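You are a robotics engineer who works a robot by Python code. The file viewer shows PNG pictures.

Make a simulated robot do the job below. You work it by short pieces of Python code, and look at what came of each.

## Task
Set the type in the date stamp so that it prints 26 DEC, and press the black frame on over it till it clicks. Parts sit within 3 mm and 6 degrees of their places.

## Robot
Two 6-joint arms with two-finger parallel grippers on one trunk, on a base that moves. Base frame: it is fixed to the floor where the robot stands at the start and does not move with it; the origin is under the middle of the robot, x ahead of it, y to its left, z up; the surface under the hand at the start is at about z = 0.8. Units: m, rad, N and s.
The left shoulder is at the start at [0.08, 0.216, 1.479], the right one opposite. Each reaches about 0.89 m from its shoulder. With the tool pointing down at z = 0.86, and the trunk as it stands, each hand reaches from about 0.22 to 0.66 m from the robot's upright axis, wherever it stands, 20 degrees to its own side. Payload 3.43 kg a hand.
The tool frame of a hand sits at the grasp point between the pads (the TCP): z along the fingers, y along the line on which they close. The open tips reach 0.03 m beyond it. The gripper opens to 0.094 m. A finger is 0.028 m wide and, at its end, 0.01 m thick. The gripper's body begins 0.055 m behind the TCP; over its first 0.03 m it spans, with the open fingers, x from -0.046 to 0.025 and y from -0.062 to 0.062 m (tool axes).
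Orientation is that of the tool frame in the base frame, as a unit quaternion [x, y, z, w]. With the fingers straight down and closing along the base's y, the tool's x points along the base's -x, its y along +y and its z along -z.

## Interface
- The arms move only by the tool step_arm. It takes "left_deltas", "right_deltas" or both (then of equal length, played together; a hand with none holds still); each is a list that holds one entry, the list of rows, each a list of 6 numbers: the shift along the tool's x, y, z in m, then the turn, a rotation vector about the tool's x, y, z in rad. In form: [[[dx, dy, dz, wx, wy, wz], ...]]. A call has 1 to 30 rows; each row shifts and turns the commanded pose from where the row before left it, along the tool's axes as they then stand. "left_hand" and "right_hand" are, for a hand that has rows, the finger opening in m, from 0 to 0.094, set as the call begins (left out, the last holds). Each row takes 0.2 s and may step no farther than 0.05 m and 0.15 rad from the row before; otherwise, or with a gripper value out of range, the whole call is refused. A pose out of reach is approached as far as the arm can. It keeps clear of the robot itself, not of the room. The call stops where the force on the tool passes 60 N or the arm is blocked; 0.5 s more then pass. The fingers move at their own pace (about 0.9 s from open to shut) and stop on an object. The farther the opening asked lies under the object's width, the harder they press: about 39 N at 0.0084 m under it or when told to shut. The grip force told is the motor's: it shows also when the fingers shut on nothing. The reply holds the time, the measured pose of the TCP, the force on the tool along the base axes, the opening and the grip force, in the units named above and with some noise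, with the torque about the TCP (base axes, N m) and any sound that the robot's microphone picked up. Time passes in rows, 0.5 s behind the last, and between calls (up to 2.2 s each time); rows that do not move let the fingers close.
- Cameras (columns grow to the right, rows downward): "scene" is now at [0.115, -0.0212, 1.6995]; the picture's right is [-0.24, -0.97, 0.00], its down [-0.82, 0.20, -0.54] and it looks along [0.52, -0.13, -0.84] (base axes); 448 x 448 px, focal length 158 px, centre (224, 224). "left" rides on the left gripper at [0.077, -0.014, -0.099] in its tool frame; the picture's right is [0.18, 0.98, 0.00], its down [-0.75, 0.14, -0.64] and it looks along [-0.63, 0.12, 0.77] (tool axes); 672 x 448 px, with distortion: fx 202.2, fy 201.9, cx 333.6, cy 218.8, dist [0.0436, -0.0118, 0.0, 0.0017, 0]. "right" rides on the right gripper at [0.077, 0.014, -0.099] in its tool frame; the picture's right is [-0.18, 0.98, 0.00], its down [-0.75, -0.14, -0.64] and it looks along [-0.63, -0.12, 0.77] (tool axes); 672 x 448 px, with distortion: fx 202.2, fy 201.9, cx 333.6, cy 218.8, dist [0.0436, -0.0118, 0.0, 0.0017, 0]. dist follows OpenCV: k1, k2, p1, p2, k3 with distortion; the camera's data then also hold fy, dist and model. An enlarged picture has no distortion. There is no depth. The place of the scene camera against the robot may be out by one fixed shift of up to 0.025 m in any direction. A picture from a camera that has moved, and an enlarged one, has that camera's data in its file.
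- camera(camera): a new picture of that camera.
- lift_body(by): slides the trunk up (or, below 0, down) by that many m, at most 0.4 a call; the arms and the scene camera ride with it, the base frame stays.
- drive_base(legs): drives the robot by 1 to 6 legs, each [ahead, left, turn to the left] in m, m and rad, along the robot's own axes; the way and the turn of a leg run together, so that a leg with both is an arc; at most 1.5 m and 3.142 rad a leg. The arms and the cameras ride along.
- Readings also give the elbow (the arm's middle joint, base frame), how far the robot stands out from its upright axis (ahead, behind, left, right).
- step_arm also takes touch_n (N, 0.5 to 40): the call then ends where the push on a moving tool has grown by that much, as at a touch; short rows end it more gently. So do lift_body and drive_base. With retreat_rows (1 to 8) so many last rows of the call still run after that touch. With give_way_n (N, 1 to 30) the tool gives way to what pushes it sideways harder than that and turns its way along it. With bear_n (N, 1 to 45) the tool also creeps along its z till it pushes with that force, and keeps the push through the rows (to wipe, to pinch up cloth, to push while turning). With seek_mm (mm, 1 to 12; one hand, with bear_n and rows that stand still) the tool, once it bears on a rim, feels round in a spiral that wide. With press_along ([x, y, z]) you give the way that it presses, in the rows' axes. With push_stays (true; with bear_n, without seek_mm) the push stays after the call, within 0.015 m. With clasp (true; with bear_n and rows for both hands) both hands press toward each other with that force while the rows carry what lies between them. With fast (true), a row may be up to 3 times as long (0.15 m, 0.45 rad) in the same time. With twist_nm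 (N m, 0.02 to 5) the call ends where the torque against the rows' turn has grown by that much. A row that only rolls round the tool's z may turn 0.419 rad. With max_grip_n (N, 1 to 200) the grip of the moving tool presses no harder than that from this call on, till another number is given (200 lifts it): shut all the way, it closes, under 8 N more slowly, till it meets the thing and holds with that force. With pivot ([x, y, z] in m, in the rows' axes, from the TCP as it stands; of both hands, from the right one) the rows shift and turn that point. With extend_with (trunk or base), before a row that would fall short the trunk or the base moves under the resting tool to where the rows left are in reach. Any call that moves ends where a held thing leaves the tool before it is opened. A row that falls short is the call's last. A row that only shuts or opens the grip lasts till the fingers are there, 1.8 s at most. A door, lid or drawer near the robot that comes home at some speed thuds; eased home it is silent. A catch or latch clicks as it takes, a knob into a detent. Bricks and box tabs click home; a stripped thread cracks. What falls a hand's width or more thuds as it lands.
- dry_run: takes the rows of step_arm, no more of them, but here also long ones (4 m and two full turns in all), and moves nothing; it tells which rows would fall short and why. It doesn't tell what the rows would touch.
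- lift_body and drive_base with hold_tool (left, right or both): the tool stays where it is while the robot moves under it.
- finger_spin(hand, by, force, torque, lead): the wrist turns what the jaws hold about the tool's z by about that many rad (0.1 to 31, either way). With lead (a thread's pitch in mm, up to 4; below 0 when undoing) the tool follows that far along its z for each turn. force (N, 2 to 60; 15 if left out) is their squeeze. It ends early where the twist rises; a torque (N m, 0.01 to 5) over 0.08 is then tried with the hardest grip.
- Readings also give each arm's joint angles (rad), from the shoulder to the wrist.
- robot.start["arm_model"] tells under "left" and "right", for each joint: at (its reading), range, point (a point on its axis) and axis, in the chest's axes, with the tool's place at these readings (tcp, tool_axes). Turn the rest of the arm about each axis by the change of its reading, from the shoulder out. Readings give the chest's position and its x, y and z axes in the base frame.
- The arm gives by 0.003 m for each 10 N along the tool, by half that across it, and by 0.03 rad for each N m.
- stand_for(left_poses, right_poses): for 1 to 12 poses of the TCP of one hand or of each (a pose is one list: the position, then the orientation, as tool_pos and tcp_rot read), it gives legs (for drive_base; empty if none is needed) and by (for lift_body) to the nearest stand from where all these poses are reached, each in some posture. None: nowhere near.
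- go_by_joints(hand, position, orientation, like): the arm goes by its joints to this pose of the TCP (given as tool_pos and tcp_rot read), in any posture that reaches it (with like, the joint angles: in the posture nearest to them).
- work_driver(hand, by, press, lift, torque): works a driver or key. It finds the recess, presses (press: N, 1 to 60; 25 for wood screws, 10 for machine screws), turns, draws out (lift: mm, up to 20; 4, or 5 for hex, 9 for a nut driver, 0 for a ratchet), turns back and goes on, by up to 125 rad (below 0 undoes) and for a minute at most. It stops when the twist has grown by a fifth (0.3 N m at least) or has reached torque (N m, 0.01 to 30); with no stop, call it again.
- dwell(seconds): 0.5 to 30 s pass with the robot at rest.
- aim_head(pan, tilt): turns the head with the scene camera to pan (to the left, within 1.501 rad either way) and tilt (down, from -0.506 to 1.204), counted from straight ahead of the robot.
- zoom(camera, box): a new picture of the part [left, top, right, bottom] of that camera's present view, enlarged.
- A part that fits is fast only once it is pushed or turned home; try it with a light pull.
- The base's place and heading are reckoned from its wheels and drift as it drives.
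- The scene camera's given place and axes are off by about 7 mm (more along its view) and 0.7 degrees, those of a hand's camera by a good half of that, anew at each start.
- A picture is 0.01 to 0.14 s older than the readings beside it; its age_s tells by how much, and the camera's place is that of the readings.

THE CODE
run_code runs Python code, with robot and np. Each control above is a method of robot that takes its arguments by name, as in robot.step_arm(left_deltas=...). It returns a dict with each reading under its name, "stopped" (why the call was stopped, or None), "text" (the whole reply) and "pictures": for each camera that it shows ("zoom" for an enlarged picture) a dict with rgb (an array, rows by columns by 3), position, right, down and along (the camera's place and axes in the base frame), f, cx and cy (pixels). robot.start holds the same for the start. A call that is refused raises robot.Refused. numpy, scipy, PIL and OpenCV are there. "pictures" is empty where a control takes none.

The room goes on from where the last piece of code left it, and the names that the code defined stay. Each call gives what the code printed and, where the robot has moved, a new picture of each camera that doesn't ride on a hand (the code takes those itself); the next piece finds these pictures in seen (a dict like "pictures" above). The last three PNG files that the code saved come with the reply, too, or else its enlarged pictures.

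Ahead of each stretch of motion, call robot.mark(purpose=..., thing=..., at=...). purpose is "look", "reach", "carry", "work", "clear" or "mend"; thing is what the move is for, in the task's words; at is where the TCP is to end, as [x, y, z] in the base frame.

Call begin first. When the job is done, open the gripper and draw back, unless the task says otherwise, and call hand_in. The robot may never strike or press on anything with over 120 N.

Request:
begin()

```text
The code runs in /workdir/runs/start0.
t: 0.0
left_tool_pos: [0.6074, 0.1927, 1.0786]
left_tcp_rot: [0.0, 1.0, 0.0, 0.0]
left_contact_force: [0.0, -0.1, -0.2]
left_moment: [-0.01, 0.03, -0.04]
left_opening: 0.0939
left_grip_force: 0.0
left_joint angles: [-0.044, 0.555, 0.0, 1.426, 0.0, -1.981, 0.044]
left_elbow: [0.3027, 0.2061, 1.1896]
right_tool_pos: [0.4152, -0.1998, 1.0004]
right_tcp_rot: [0.0, 1.0, 0.0, 0.0]
right_contact_force: [0.2, 0.2, -1.2]
right_moment: [-0.03, 0.03, -0.02]
right_opening: 0.0941
right_grip_force: 0.1
right_joint angles: [-0.047, -0.024, 0.0, 1.993, 0.0, -1.969, 0.047]
right_elbow: [0.1088, -0.2156, 1.1127]
trunk travel left (down, up): [-0.81, 0.03]
robot x, y, heading: [0.001, 0.0029, 0.0]
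stands out: [0.654, 0.332, 0.304, 0.305]
chest position: [0.0011, -0.0004, 1.4784]
chest axes: [[1.0, 0.0, -0.0002], [0.0, 1.0, 0.0], [0.0002, 0.0, 1.0]]
head pan, tilt: [-0.246, 1.004]
at 0 s; pictures: scene
```

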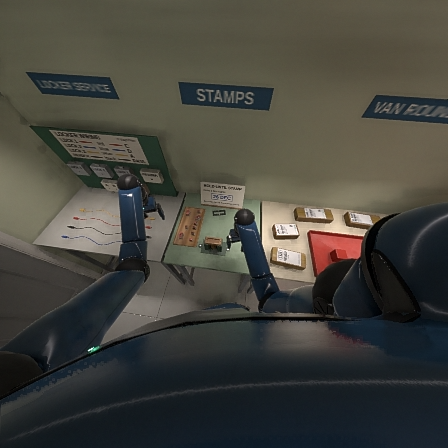

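```python
from PIL import Image
import json
def save(p,name):
    Image.fromarray(np.asarray(p['rgb']).astype('uint8')).save(name)
r=robot.zoom(camera='scene',box=[160,175,270,285])
z0=r['pictures']['zoom']; print({k:v for k,v in z0.items() if k!='rgb'}, z0['rgb'].shape)
save(z0,'z0.png')
r=robot.camera(camera='right'); pr=r['pictures']['right']; save(pr,'r.png'); print({k:v for k,v in pr.items() if k!='rgb'})
r=robot.camera(camera='left'); pl=r['pictures']['left']; save(pl,'l.png')
print(robot.start.keys())
print(r['text'])
```

```text
{'position': array([ 0.115 , -0.0212,  1.6995]), 'right': array([-2.431e-01, -9.700e-01,  1.000e-04]), 'down': array([-0.8182,  0.205 , -0.5371]), 'along': array([ 0.521 , -0.1306, -0.8435]), 'f': 641.8, 'cx': 260.7, 'cy': 199.6, 'age_s': 0.053} (448, 448, 3)
{'position': array([ 0.3378, -0.1843,  1.0989]), 'right': array([ 0.1843,  0.9829, -0.0013]), 'down': array([ 0.753 , -0.1404,  0.6429]), 'along': array([ 0.6317, -0.1194, -0.766 ]), 'f': 202.2, 'cx': 333.6, 'cy': 218.8, 'fy': 201.9, 'dist': array([ 0.0436, -0.0118,  0.    ,  0.0017,  0.    ]), 'model': 'radial', 'age_s': 0.036}
dict_keys(['stopped', 'text', 't', 'left_tool_pos', 'left_tcp_rot', 'left_contact_force', 'left_moment', 'left_opening', 'left_grip_force', 'left_joint angles', 'left_elbow', 'right_tool_pos', 'right_tcp_rot', 'right_contact_force', 'right_moment', 'right_opening', 'right_grip_force', 'right_joint angles', 'right_elbow', 'trunk travel left (down, up)', 'robot x, y, heading', 'stands out', 'chest position', 'chest axes', 'head pan, tilt', 'pictures', 'arm_model'])
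taken
at 0 s; pictures: z0.png, r.png, l.png
```

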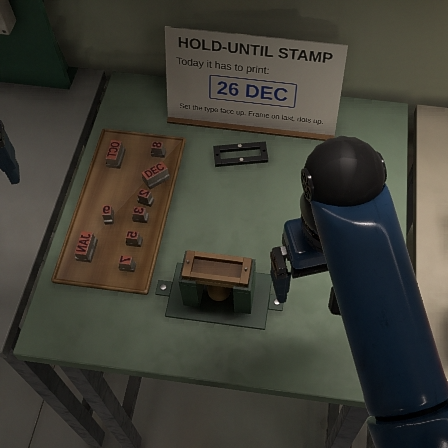

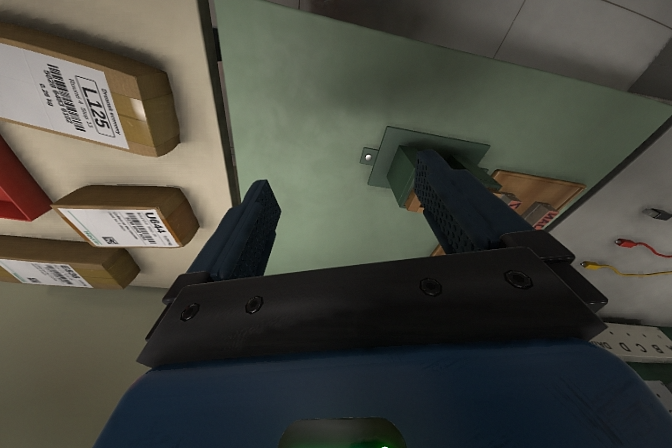

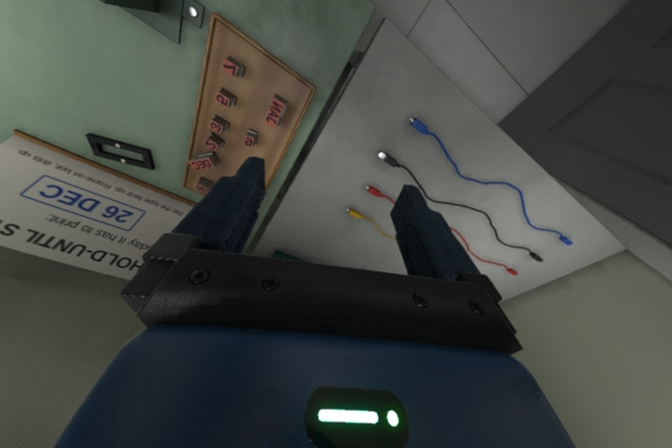

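```python
def zoom(cam,box,name=None,scale=None):
    r=robot.zoom(camera=cam,box=box); p=r['pictures']['zoom']
    if name:
        im=Image.fromarray(np.asarray(p['rgb']).astype('uint8'))
        if scale: im=im.resize((int(im.width*scale),int(im.height*scale)),Image.LANCZOS)
        im.save(name)
    return p
za=zoom('scene',[170,205,215,250],'za.png',2)
zb=zoom('scene',[195,225,235,265],'zb.png',2)
zc=zoom('scene',[195,178,250,233],'zc.png',2)
for p in (za,zb,zc): print({k:v for k,v in p.items() if k!='rgb'})
```

```text
{'position': array([ 0.115 , -0.0212,  1.6995]), 'right': array([-2.431e-01, -9.700e-01,  1.000e-04]), 'down': array([-0.8182,  0.205 , -0.5371]), 'along': array([ 0.521 , -0.1306, -0.8435]), 'f': 1568.7, 'cx': 537.6, 'cy': 189.2, 'age_s': 0.053}
{'position': array([ 0.115 , -0.0212,  1.6995]), 'right': array([-2.431e-01, -9.700e-01,  1.000e-04]), 'down': array([-0.8182,  0.205 , -0.5371]), 'along': array([ 0.521 , -0.1306, -0.8435]), 'f': 1764.8, 'cx': 324.8, 'cy': -11.2, 'age_s': 0.053}
{'position': array([ 0.115 , -0.0212,  1.6995]), 'right': array([-2.431e-01, -9.700e-01,  1.000e-04]), 'down': array([-0.8182,  0.205 , -0.5371]), 'along': array([ 0.521 , -0.1306, -0.8435]), 'f': 1283.5, 'cx': 236.2, 'cy': 374.7, 'age_s': 0.053}
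at 0 s; pictures: za.png, zb.png, zc.png
```

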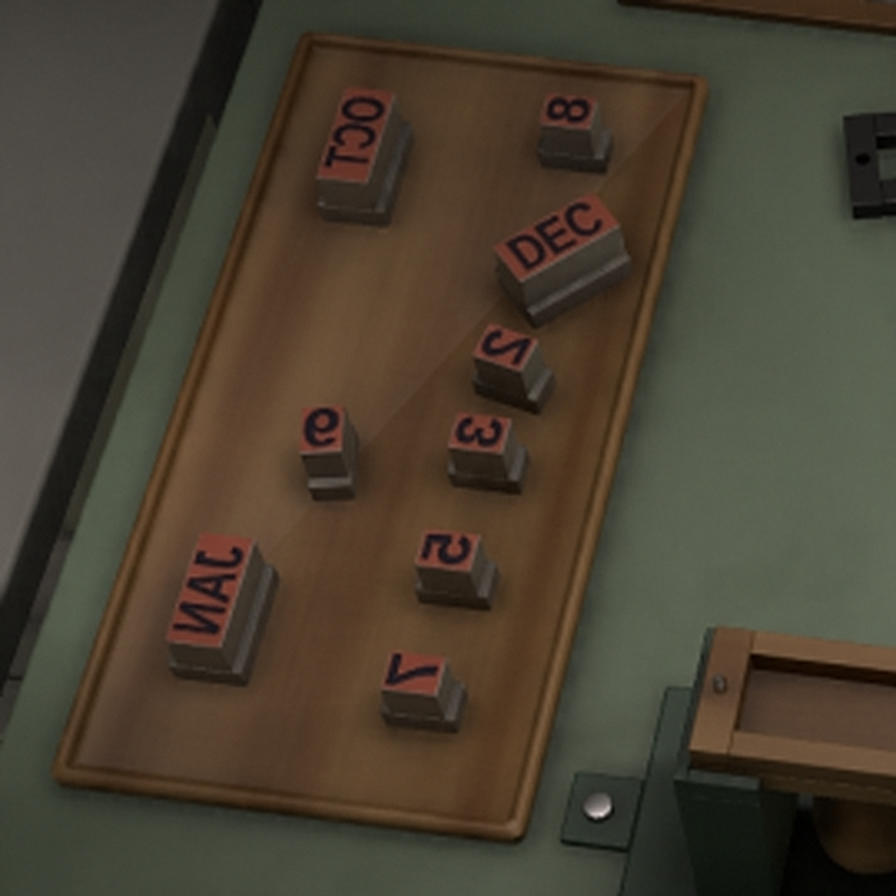

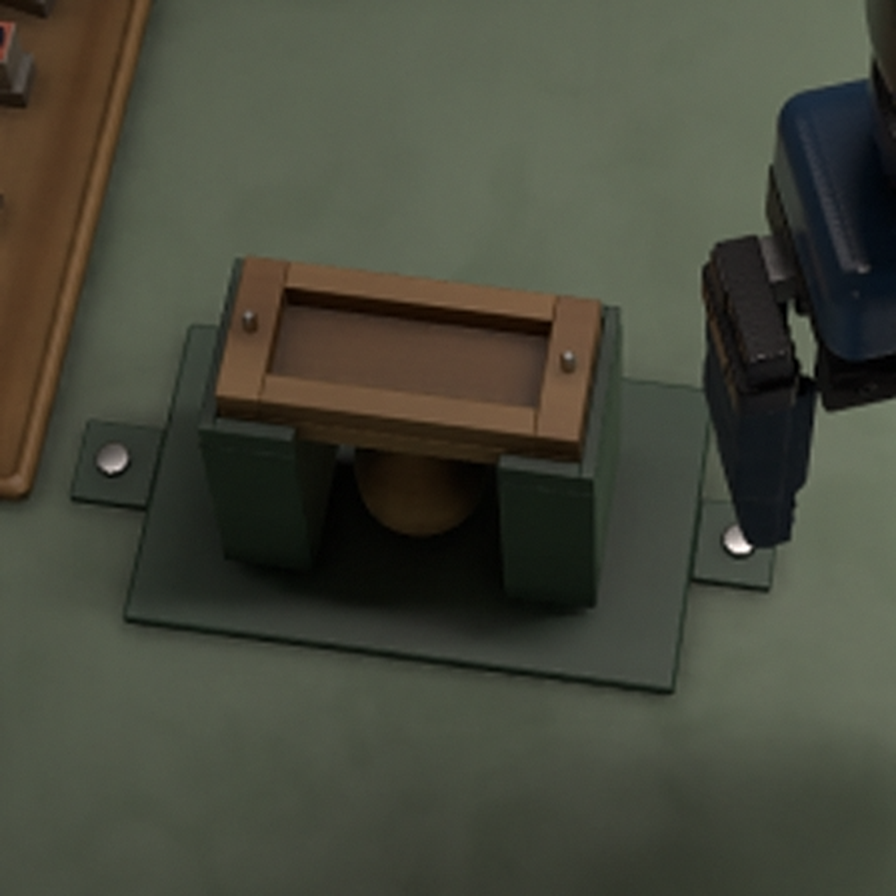

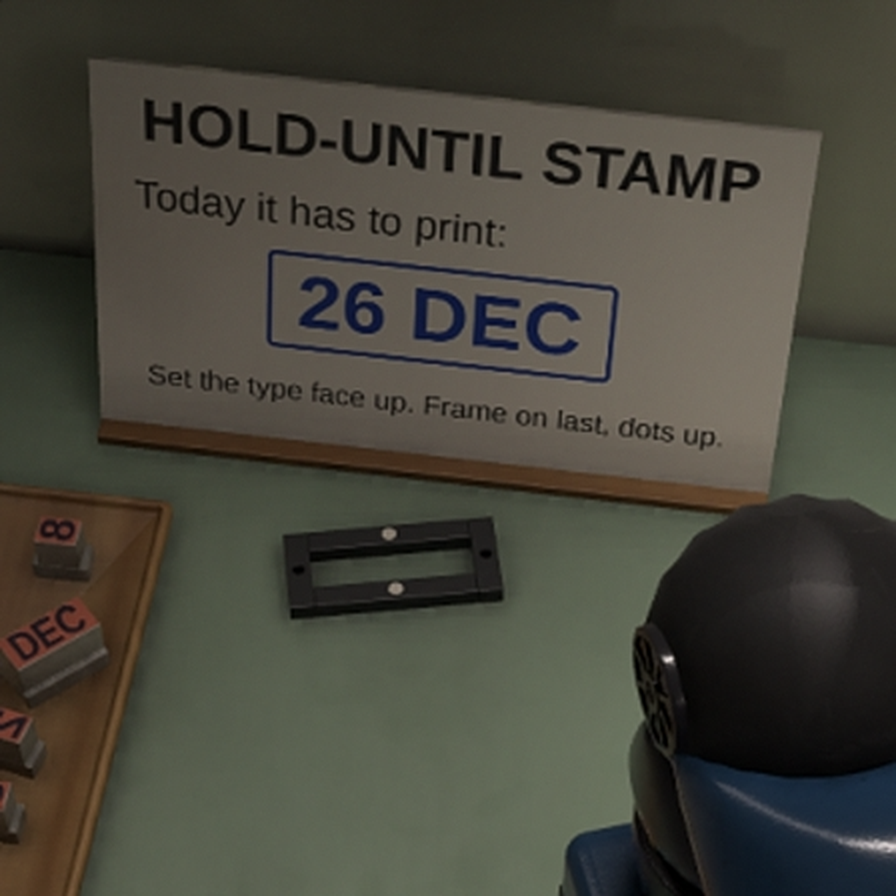

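```python
la=zoom('left',[170,95,282,207],'la.png',2)
lb=zoom('left',[65,95,177,207],'lb.png',2)
ra=zoom('right',[355,110,505,260],'ra.png',2)
for p in (la,lb,ra): print({k:v for k,v in p.items() if k!='rgb'},p['rgb'].shape)
```

```text
{'position': array([0.5313, 0.1782, 1.1773]), 'right': array([-0.1836,  0.983 ,  0.0015]), 'down': array([0.7543, 0.1399, 0.6415]), 'along': array([ 0.6304,  0.1189, -0.7671]), 'f': 819.4, 'cx': 764.4, 'cy': 494.7, 'age_s': 0.049} (448, 672, 3)
{'position': array([0.5313, 0.1782, 1.1773]), 'right': array([-0.1836,  0.983 ,  0.0015]), 'down': array([0.7543, 0.1399, 0.6415]), 'along': array([ 0.6304,  0.1189, -0.7671]), 'f': 829.8, 'cx': 1182.5, 'cy': 494.9, 'age_s': 0.049} (448, 672, 3)
{'position': array([ 0.3378, -0.1843,  1.0989]), 'right': array([ 0.1843,  0.9829, -0.0013]), 'down': array([ 0.753 , -0.1404,  0.6429]), 'along': array([ 0.6317, -0.1194, -0.766 ]), 'f': 608.7, 'cx': 53.7, 'cy': 324.1, 'age_s': 0.036} (448, 672, 3)
at 0 s; pictures: la.png, lb.png, ra.png
```

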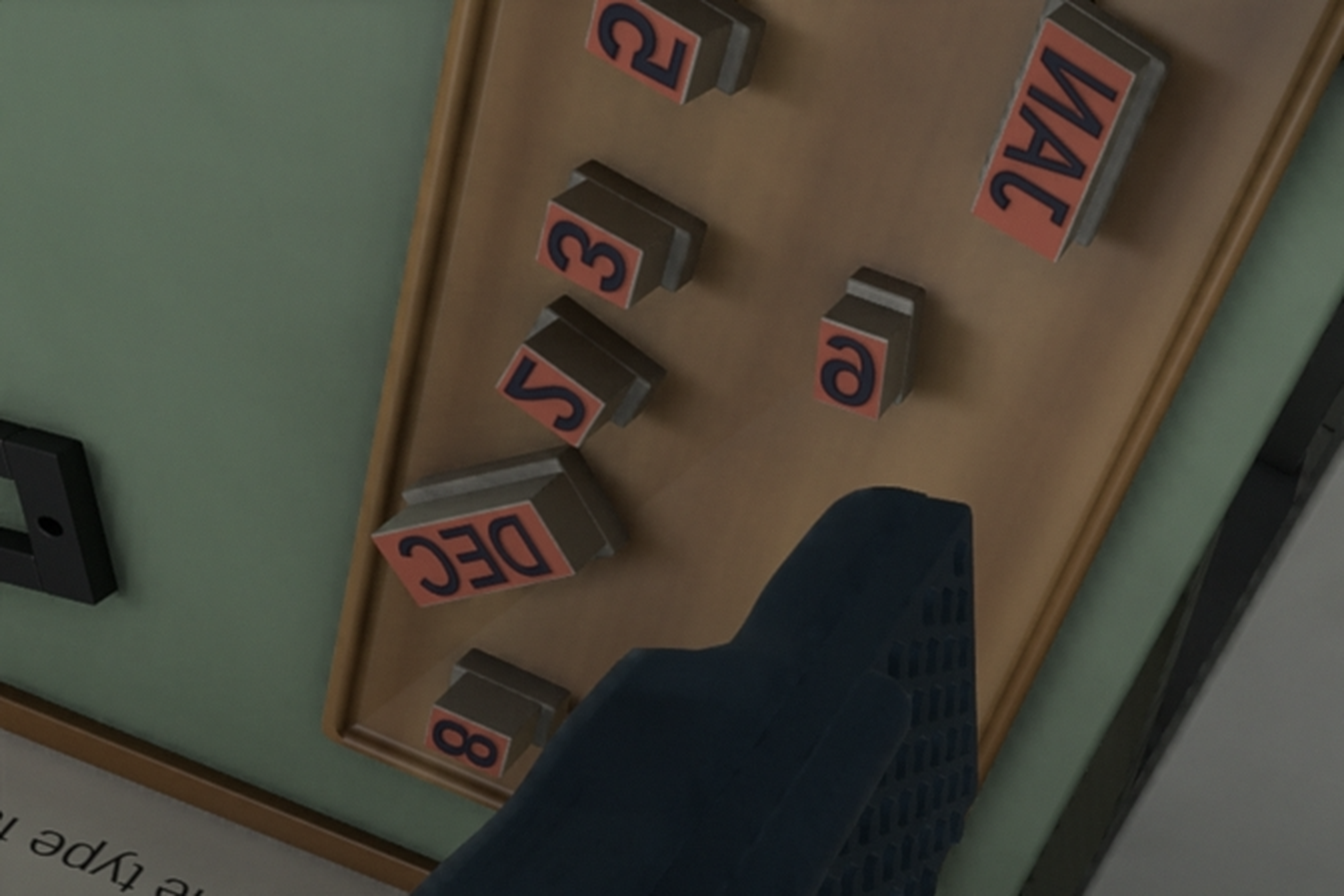

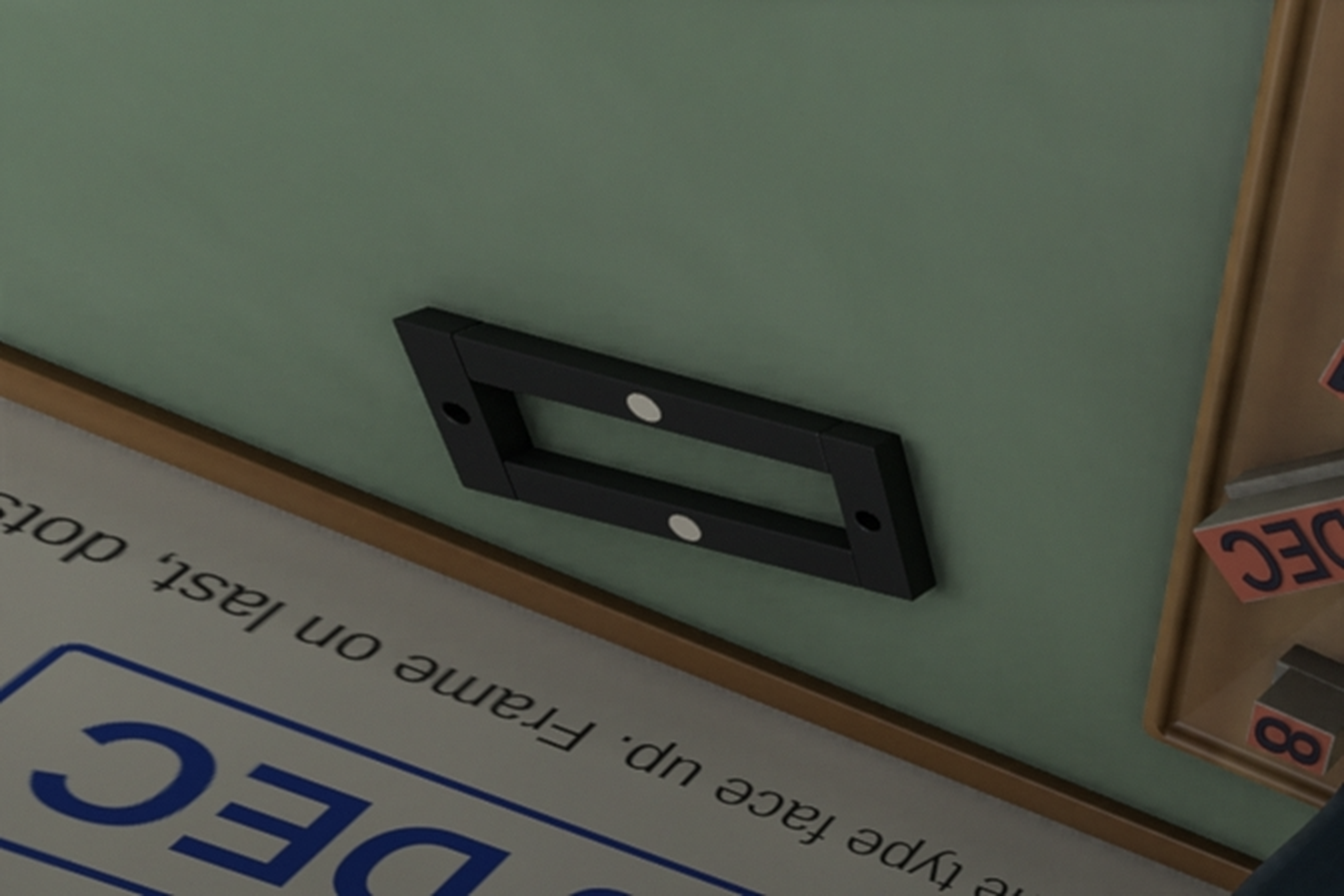

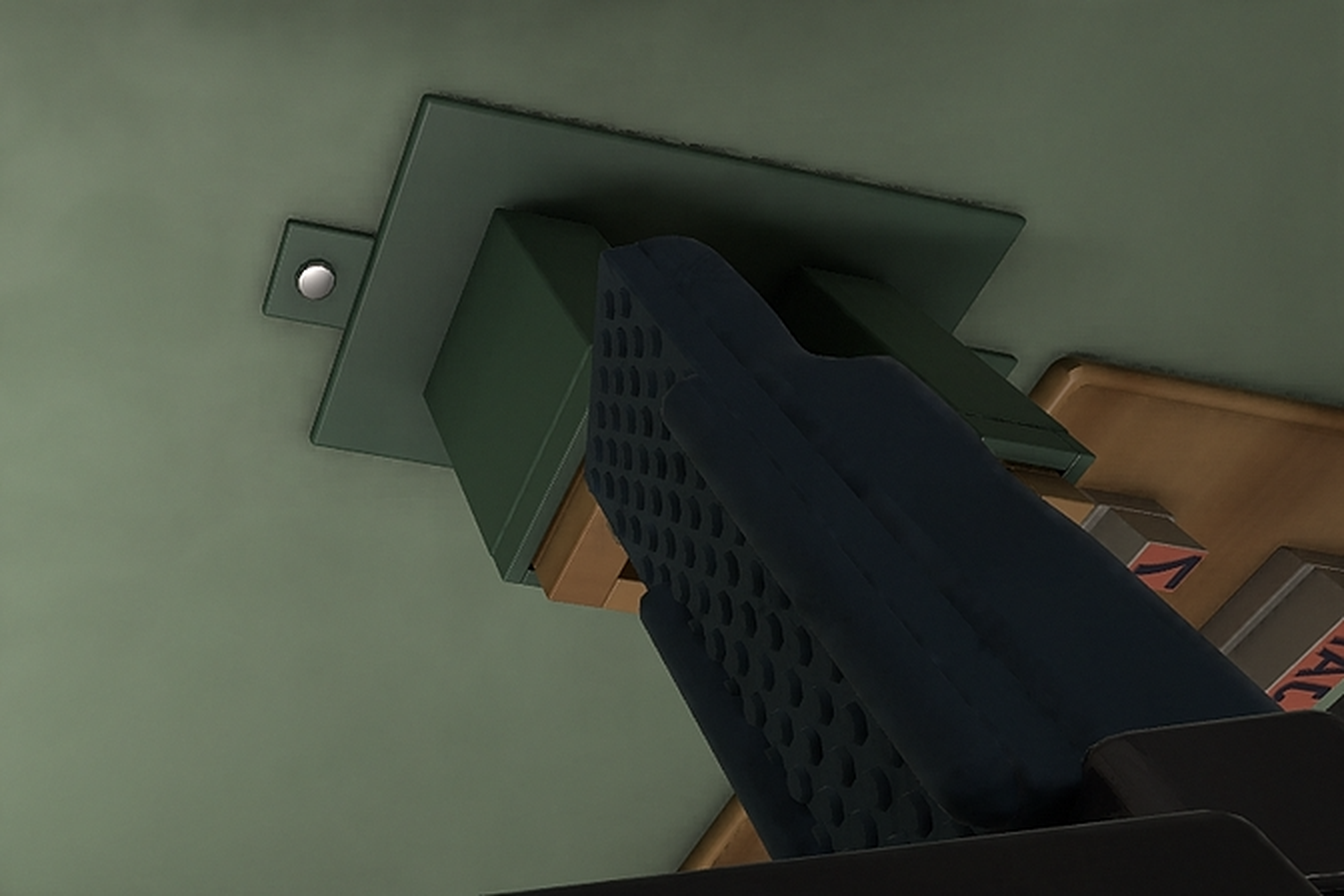

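```python
import cv2
from scipy.spatial.transform import Rotation as Rot
from scipy.optimize import least_squares
np.set_printoptions(precision=4,suppress=True,linewidth=150)
def ray(p,u,v,s=2):
    u/=s; v/=s
    d=np.array(p['along'])+np.array(p['right'])*(u-p['cx'])/p['f']+np.array(p['down'])*(v-p['cy'])/p.get('fy',p['f'])
    return np.array(p['position']),d/np.linalg.norm(d)
def onz(p,u,v,z,s=2):
    o,d=ray(p,u,v,s); return o+d*(z-o[2])/d[2]
def tri(*obs):
    A=np.zeros((3,3));b=np.zeros(3);rs=[]
    for ob in obs:
        o,d=ray(*ob);M=np.eye(3)-np.outer(d,d);A+=M;b+=M@o;rs.append((o,M))
    x=np.linalg.solve(A,b); return x,[round(float(np.linalg.norm(M@(x-o))),4) for o,M in rs]
def proj(p,X,s=2):
    X=np.asarray(X)-np.array(p['position']); z=X@np.array(p['along'])
    x=X@np.array(p['right'])/z; y=X@np.array(p['down'])/z
    if 'dist' in p:
        k1,k2,p1,p2,k3=p['dist']; r2=x*x+y*y; k=1+k1*r2+k2*r2*r2
        x,y=x*k+2*p1*x*y+p2*(r2+2*x*x), y*k+p1*(r2+2*y*y)+2*p2*x*y
    return np.stack([(p['cx']+p['f']*x)*s,(p['cy']+p.get('fy',p['f'])*y)*s],-1)
pairs={'DEC1':((526,283),(530,500)),'DEC2':((496,257),(574,573)),'DEC3':((620,225),(374,538)),'DEC4':((596,196),(421,606)),
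'6a':((300,447),(888,340)),'6b':((340,446),(823,318)),'6c':((345,405),(816,400)),'6d':((305,406),(879,419)),
'2a':((472,356),(606,403)),'2b':((521,371),(523,344)),'2c':((537,338),(497,385)),'2d':((488,323),(578,446))}
for k,(a,b) in pairs.items(): print(k,*tri((za,*a),(la,*b)))
for k,(a,b) in {'hL':((298,569),(868,521)),'hR':((485,553),(456,412)),'dn':((396,588),(644,407)),'df':((389,534),(684,527))}.items(): print(k,*tri((zc,*a),(lb,*b)))
for k,(a,b) in {'screwR':((740,540),(315,281)),'plNR':((673,690),(426,96)),'plNL':((125,618),(1025,218)),'stFR':((602,300),(551,600))}.items(): print(k,*tri((zb,*a),(ra,*b)))
lc=zoom('left',[110,0,222,75],'lc.png',2)
print({k:v for k,v in lc.items() if k!='rgb'})
```

```text
DEC1 [0.6974 0.0123 0.8755] [0.0032, 0.0032]
DEC2 [0.7093 0.0196 0.8777] [0.0021, 0.0021]
DEC3 [ 0.7127 -0.0204  0.874 ] [0.0037, 0.0037]
DEC4 [ 0.7266 -0.015   0.8735] [0.0035, 0.0035]
6a [0.6463 0.087  0.8899] [0.0017, 0.0017]
6b [0.6455 0.0755 0.8874] [0.0016, 0.0016]
6c [0.6612 0.0723 0.8852] [0.0015, 0.0015]
6d [0.6616 0.084  0.8881] [0.0017, 0.0017]
2a [0.6719 0.0326 0.8803] [0.0024, 0.0024]
2b [0.6643 0.0187 0.8781] [0.0022, 0.0022]
2c [0.6738 0.0122 0.8785] [0.0032, 0.0032]
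2d [0.6817 0.026  0.8808] [0.003, 0.003]
hL [ 0.738  -0.1039  0.8487] [0.0043, 0.0043]
hR [ 0.7306 -0.1812  0.8442] [0.0043, 0.0043]
dn [ 0.721  -0.141   0.8462] [0.004, 0.004]
df [ 0.748  -0.1446  0.8464] [0.0044, 0.0044]
screwR [ 0.5143 -0.1493  0.7219] [0.0049, 0.0049]
plNR [ 0.4564 -0.1171  0.7569] [0.0089, 0.0089]
plNL [0.5048 0.0287 0.7849] [0.0069, 0.0069]
stFR [ 0.5337 -0.1131  0.8675] [0.0004, 0.0004]
{'position': array([0.5313, 0.1782, 1.1773]), 'right': array([-0.1836,  0.983 ,  0.0015]), 'down': array([0.7543, 0.1399, 0.6415]), 'along': array([ 0.6304,  0.1189, -0.7671]), 'f': 1245.7, 'cx': 1337.2, 'cy': 1304.3, 'age_s': 0.049}
at 0 s; pictures: lc.png
```

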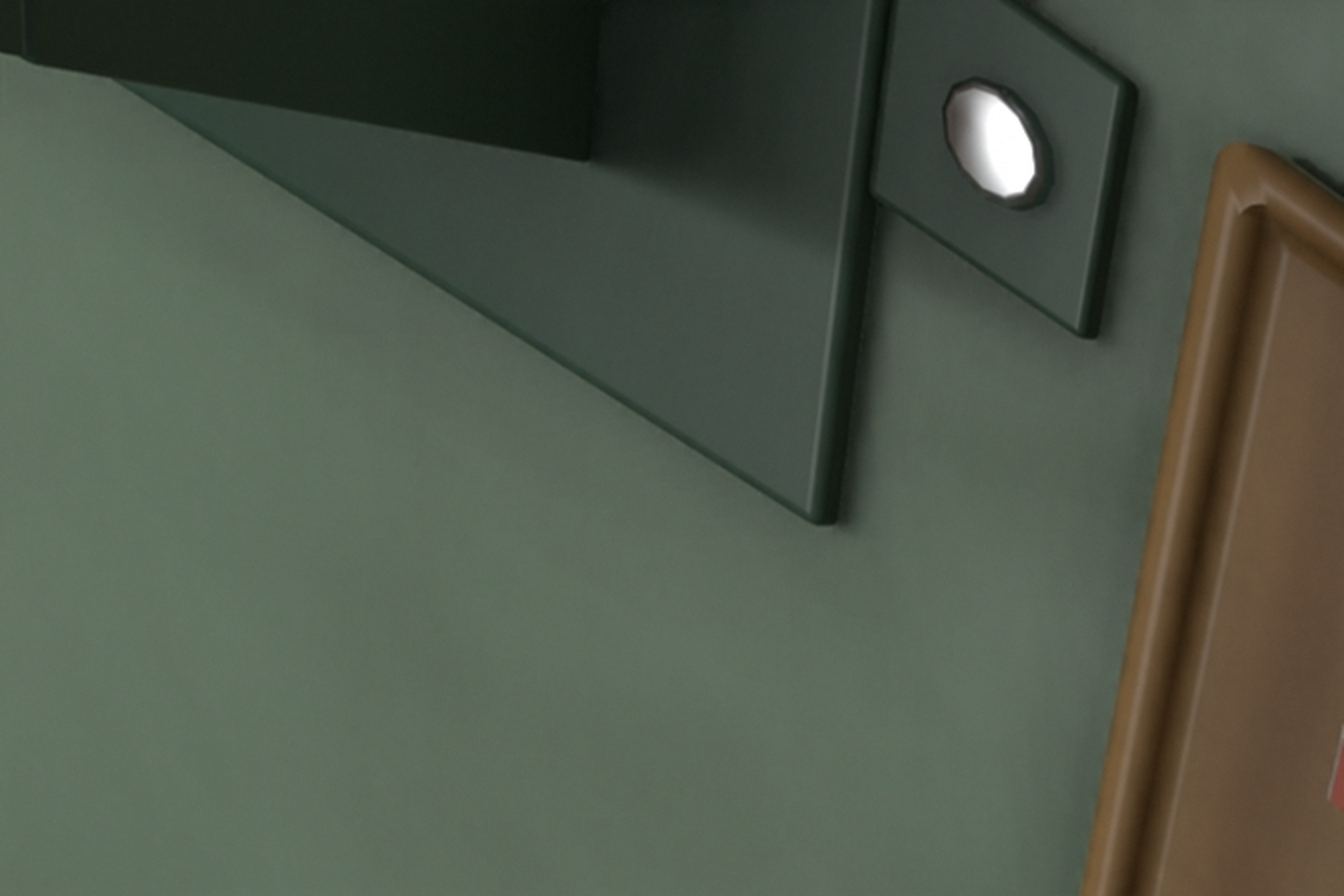

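```python
ld=zoom('left',[195,10,335,130],'ld.png',2)
rb=zoom('right',[480,160,592,235],'rb.png',2)
ze=zoom('scene',[50,195,125,270],'ze.png',2)
```

```text
at 0 s; pictures: ld.png, rb.png, ze.png
```

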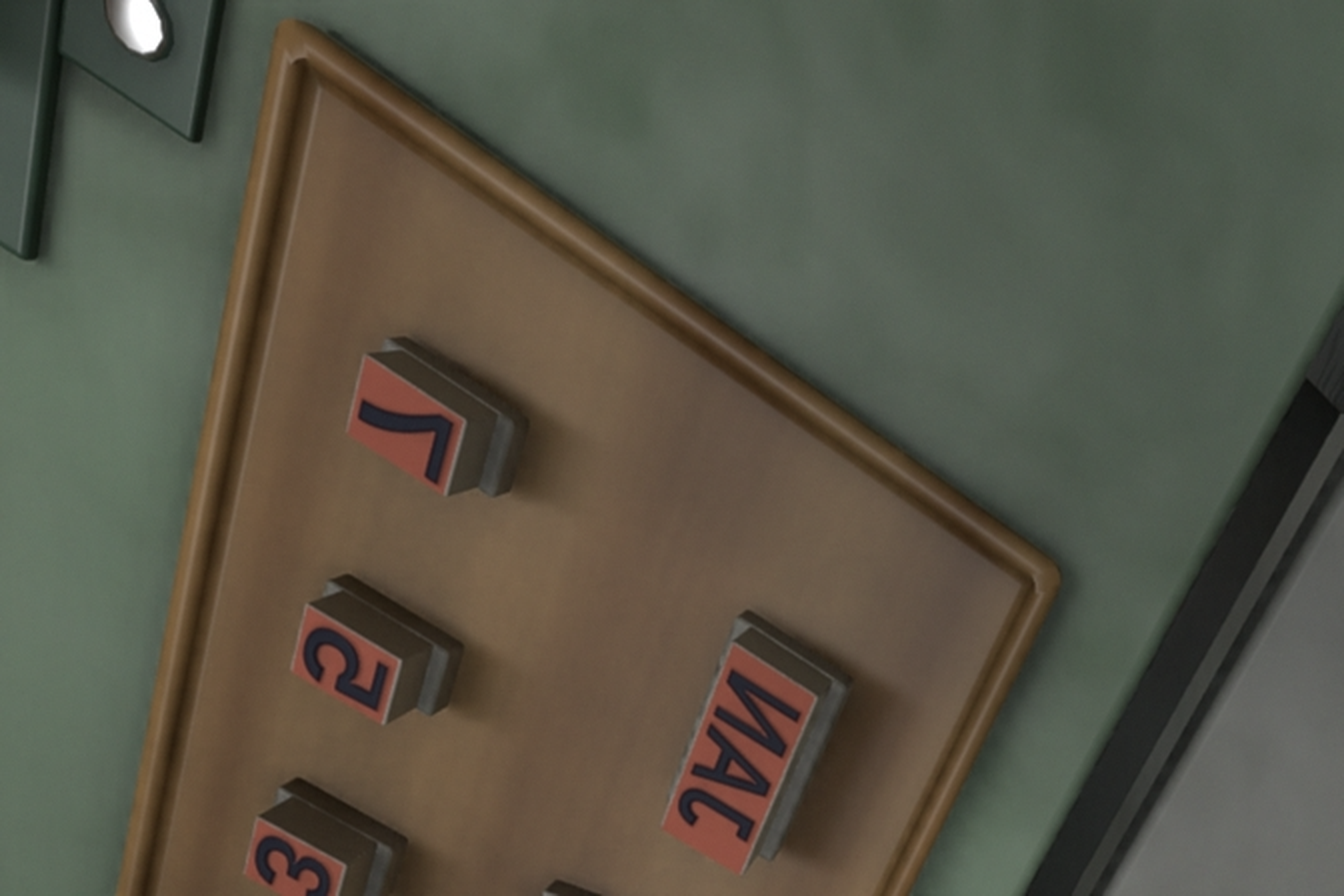

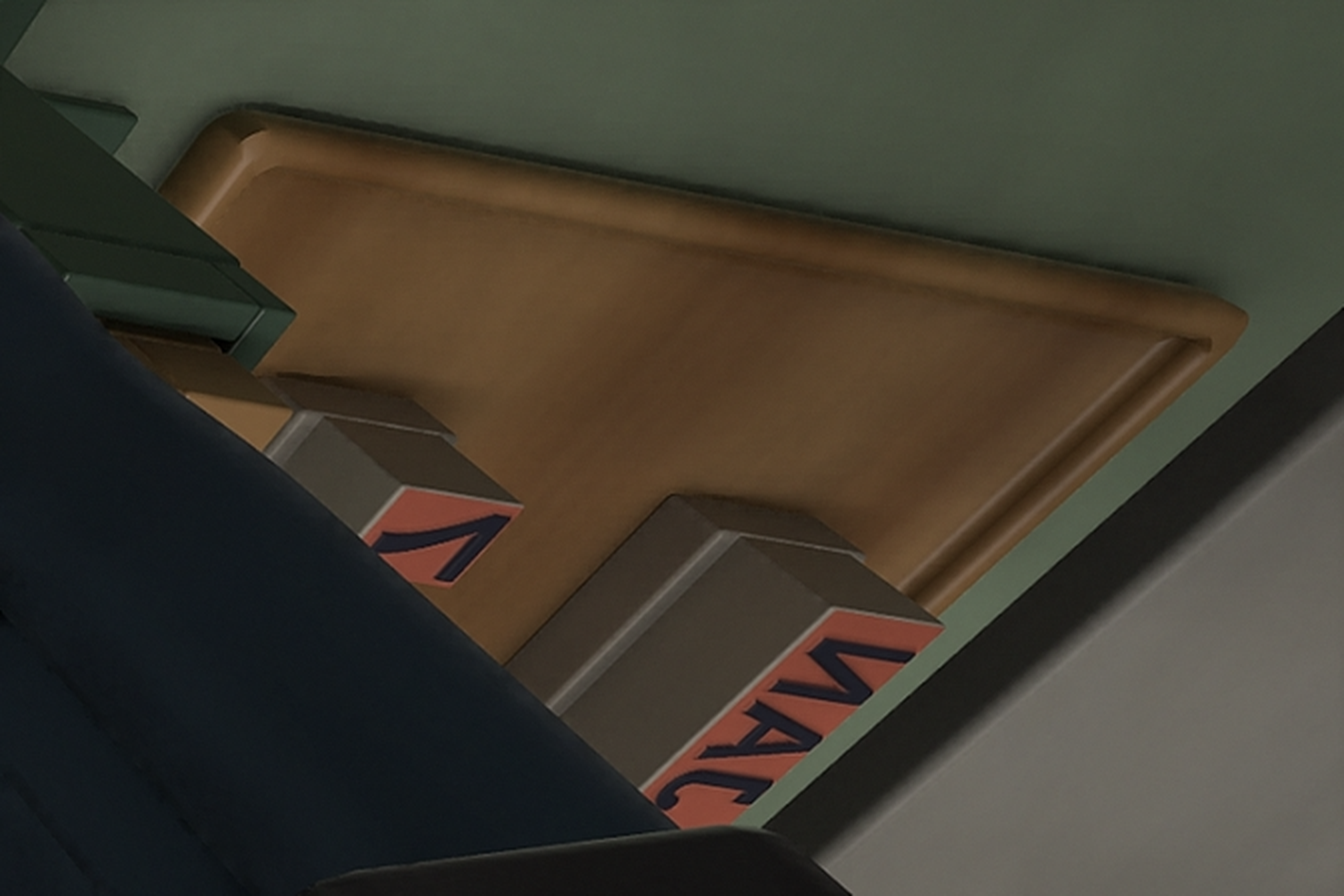

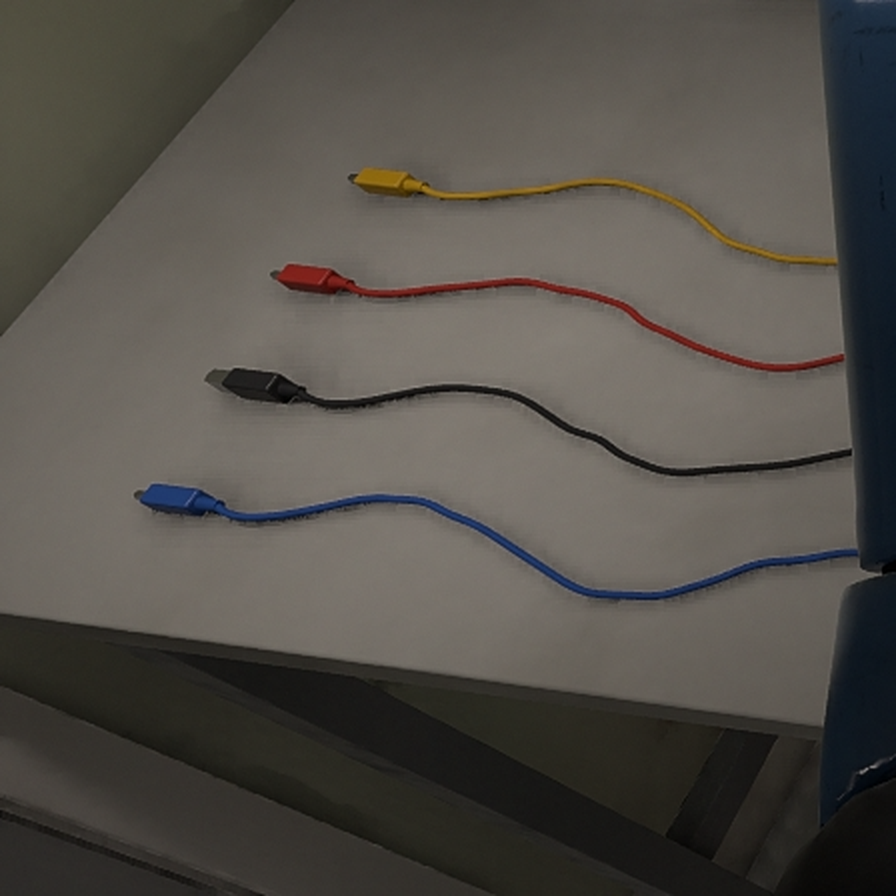

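```python
le=zoom('left',[320,105,490,230],'le.png',2)
rc=zoom('right',[560,195,672,285],'rc.png',2)
zf=zoom('scene',[120,190,195,265],'zf.png',2)
```

```text
at 0 s; pictures: le.png, rc.png, zf.png
```

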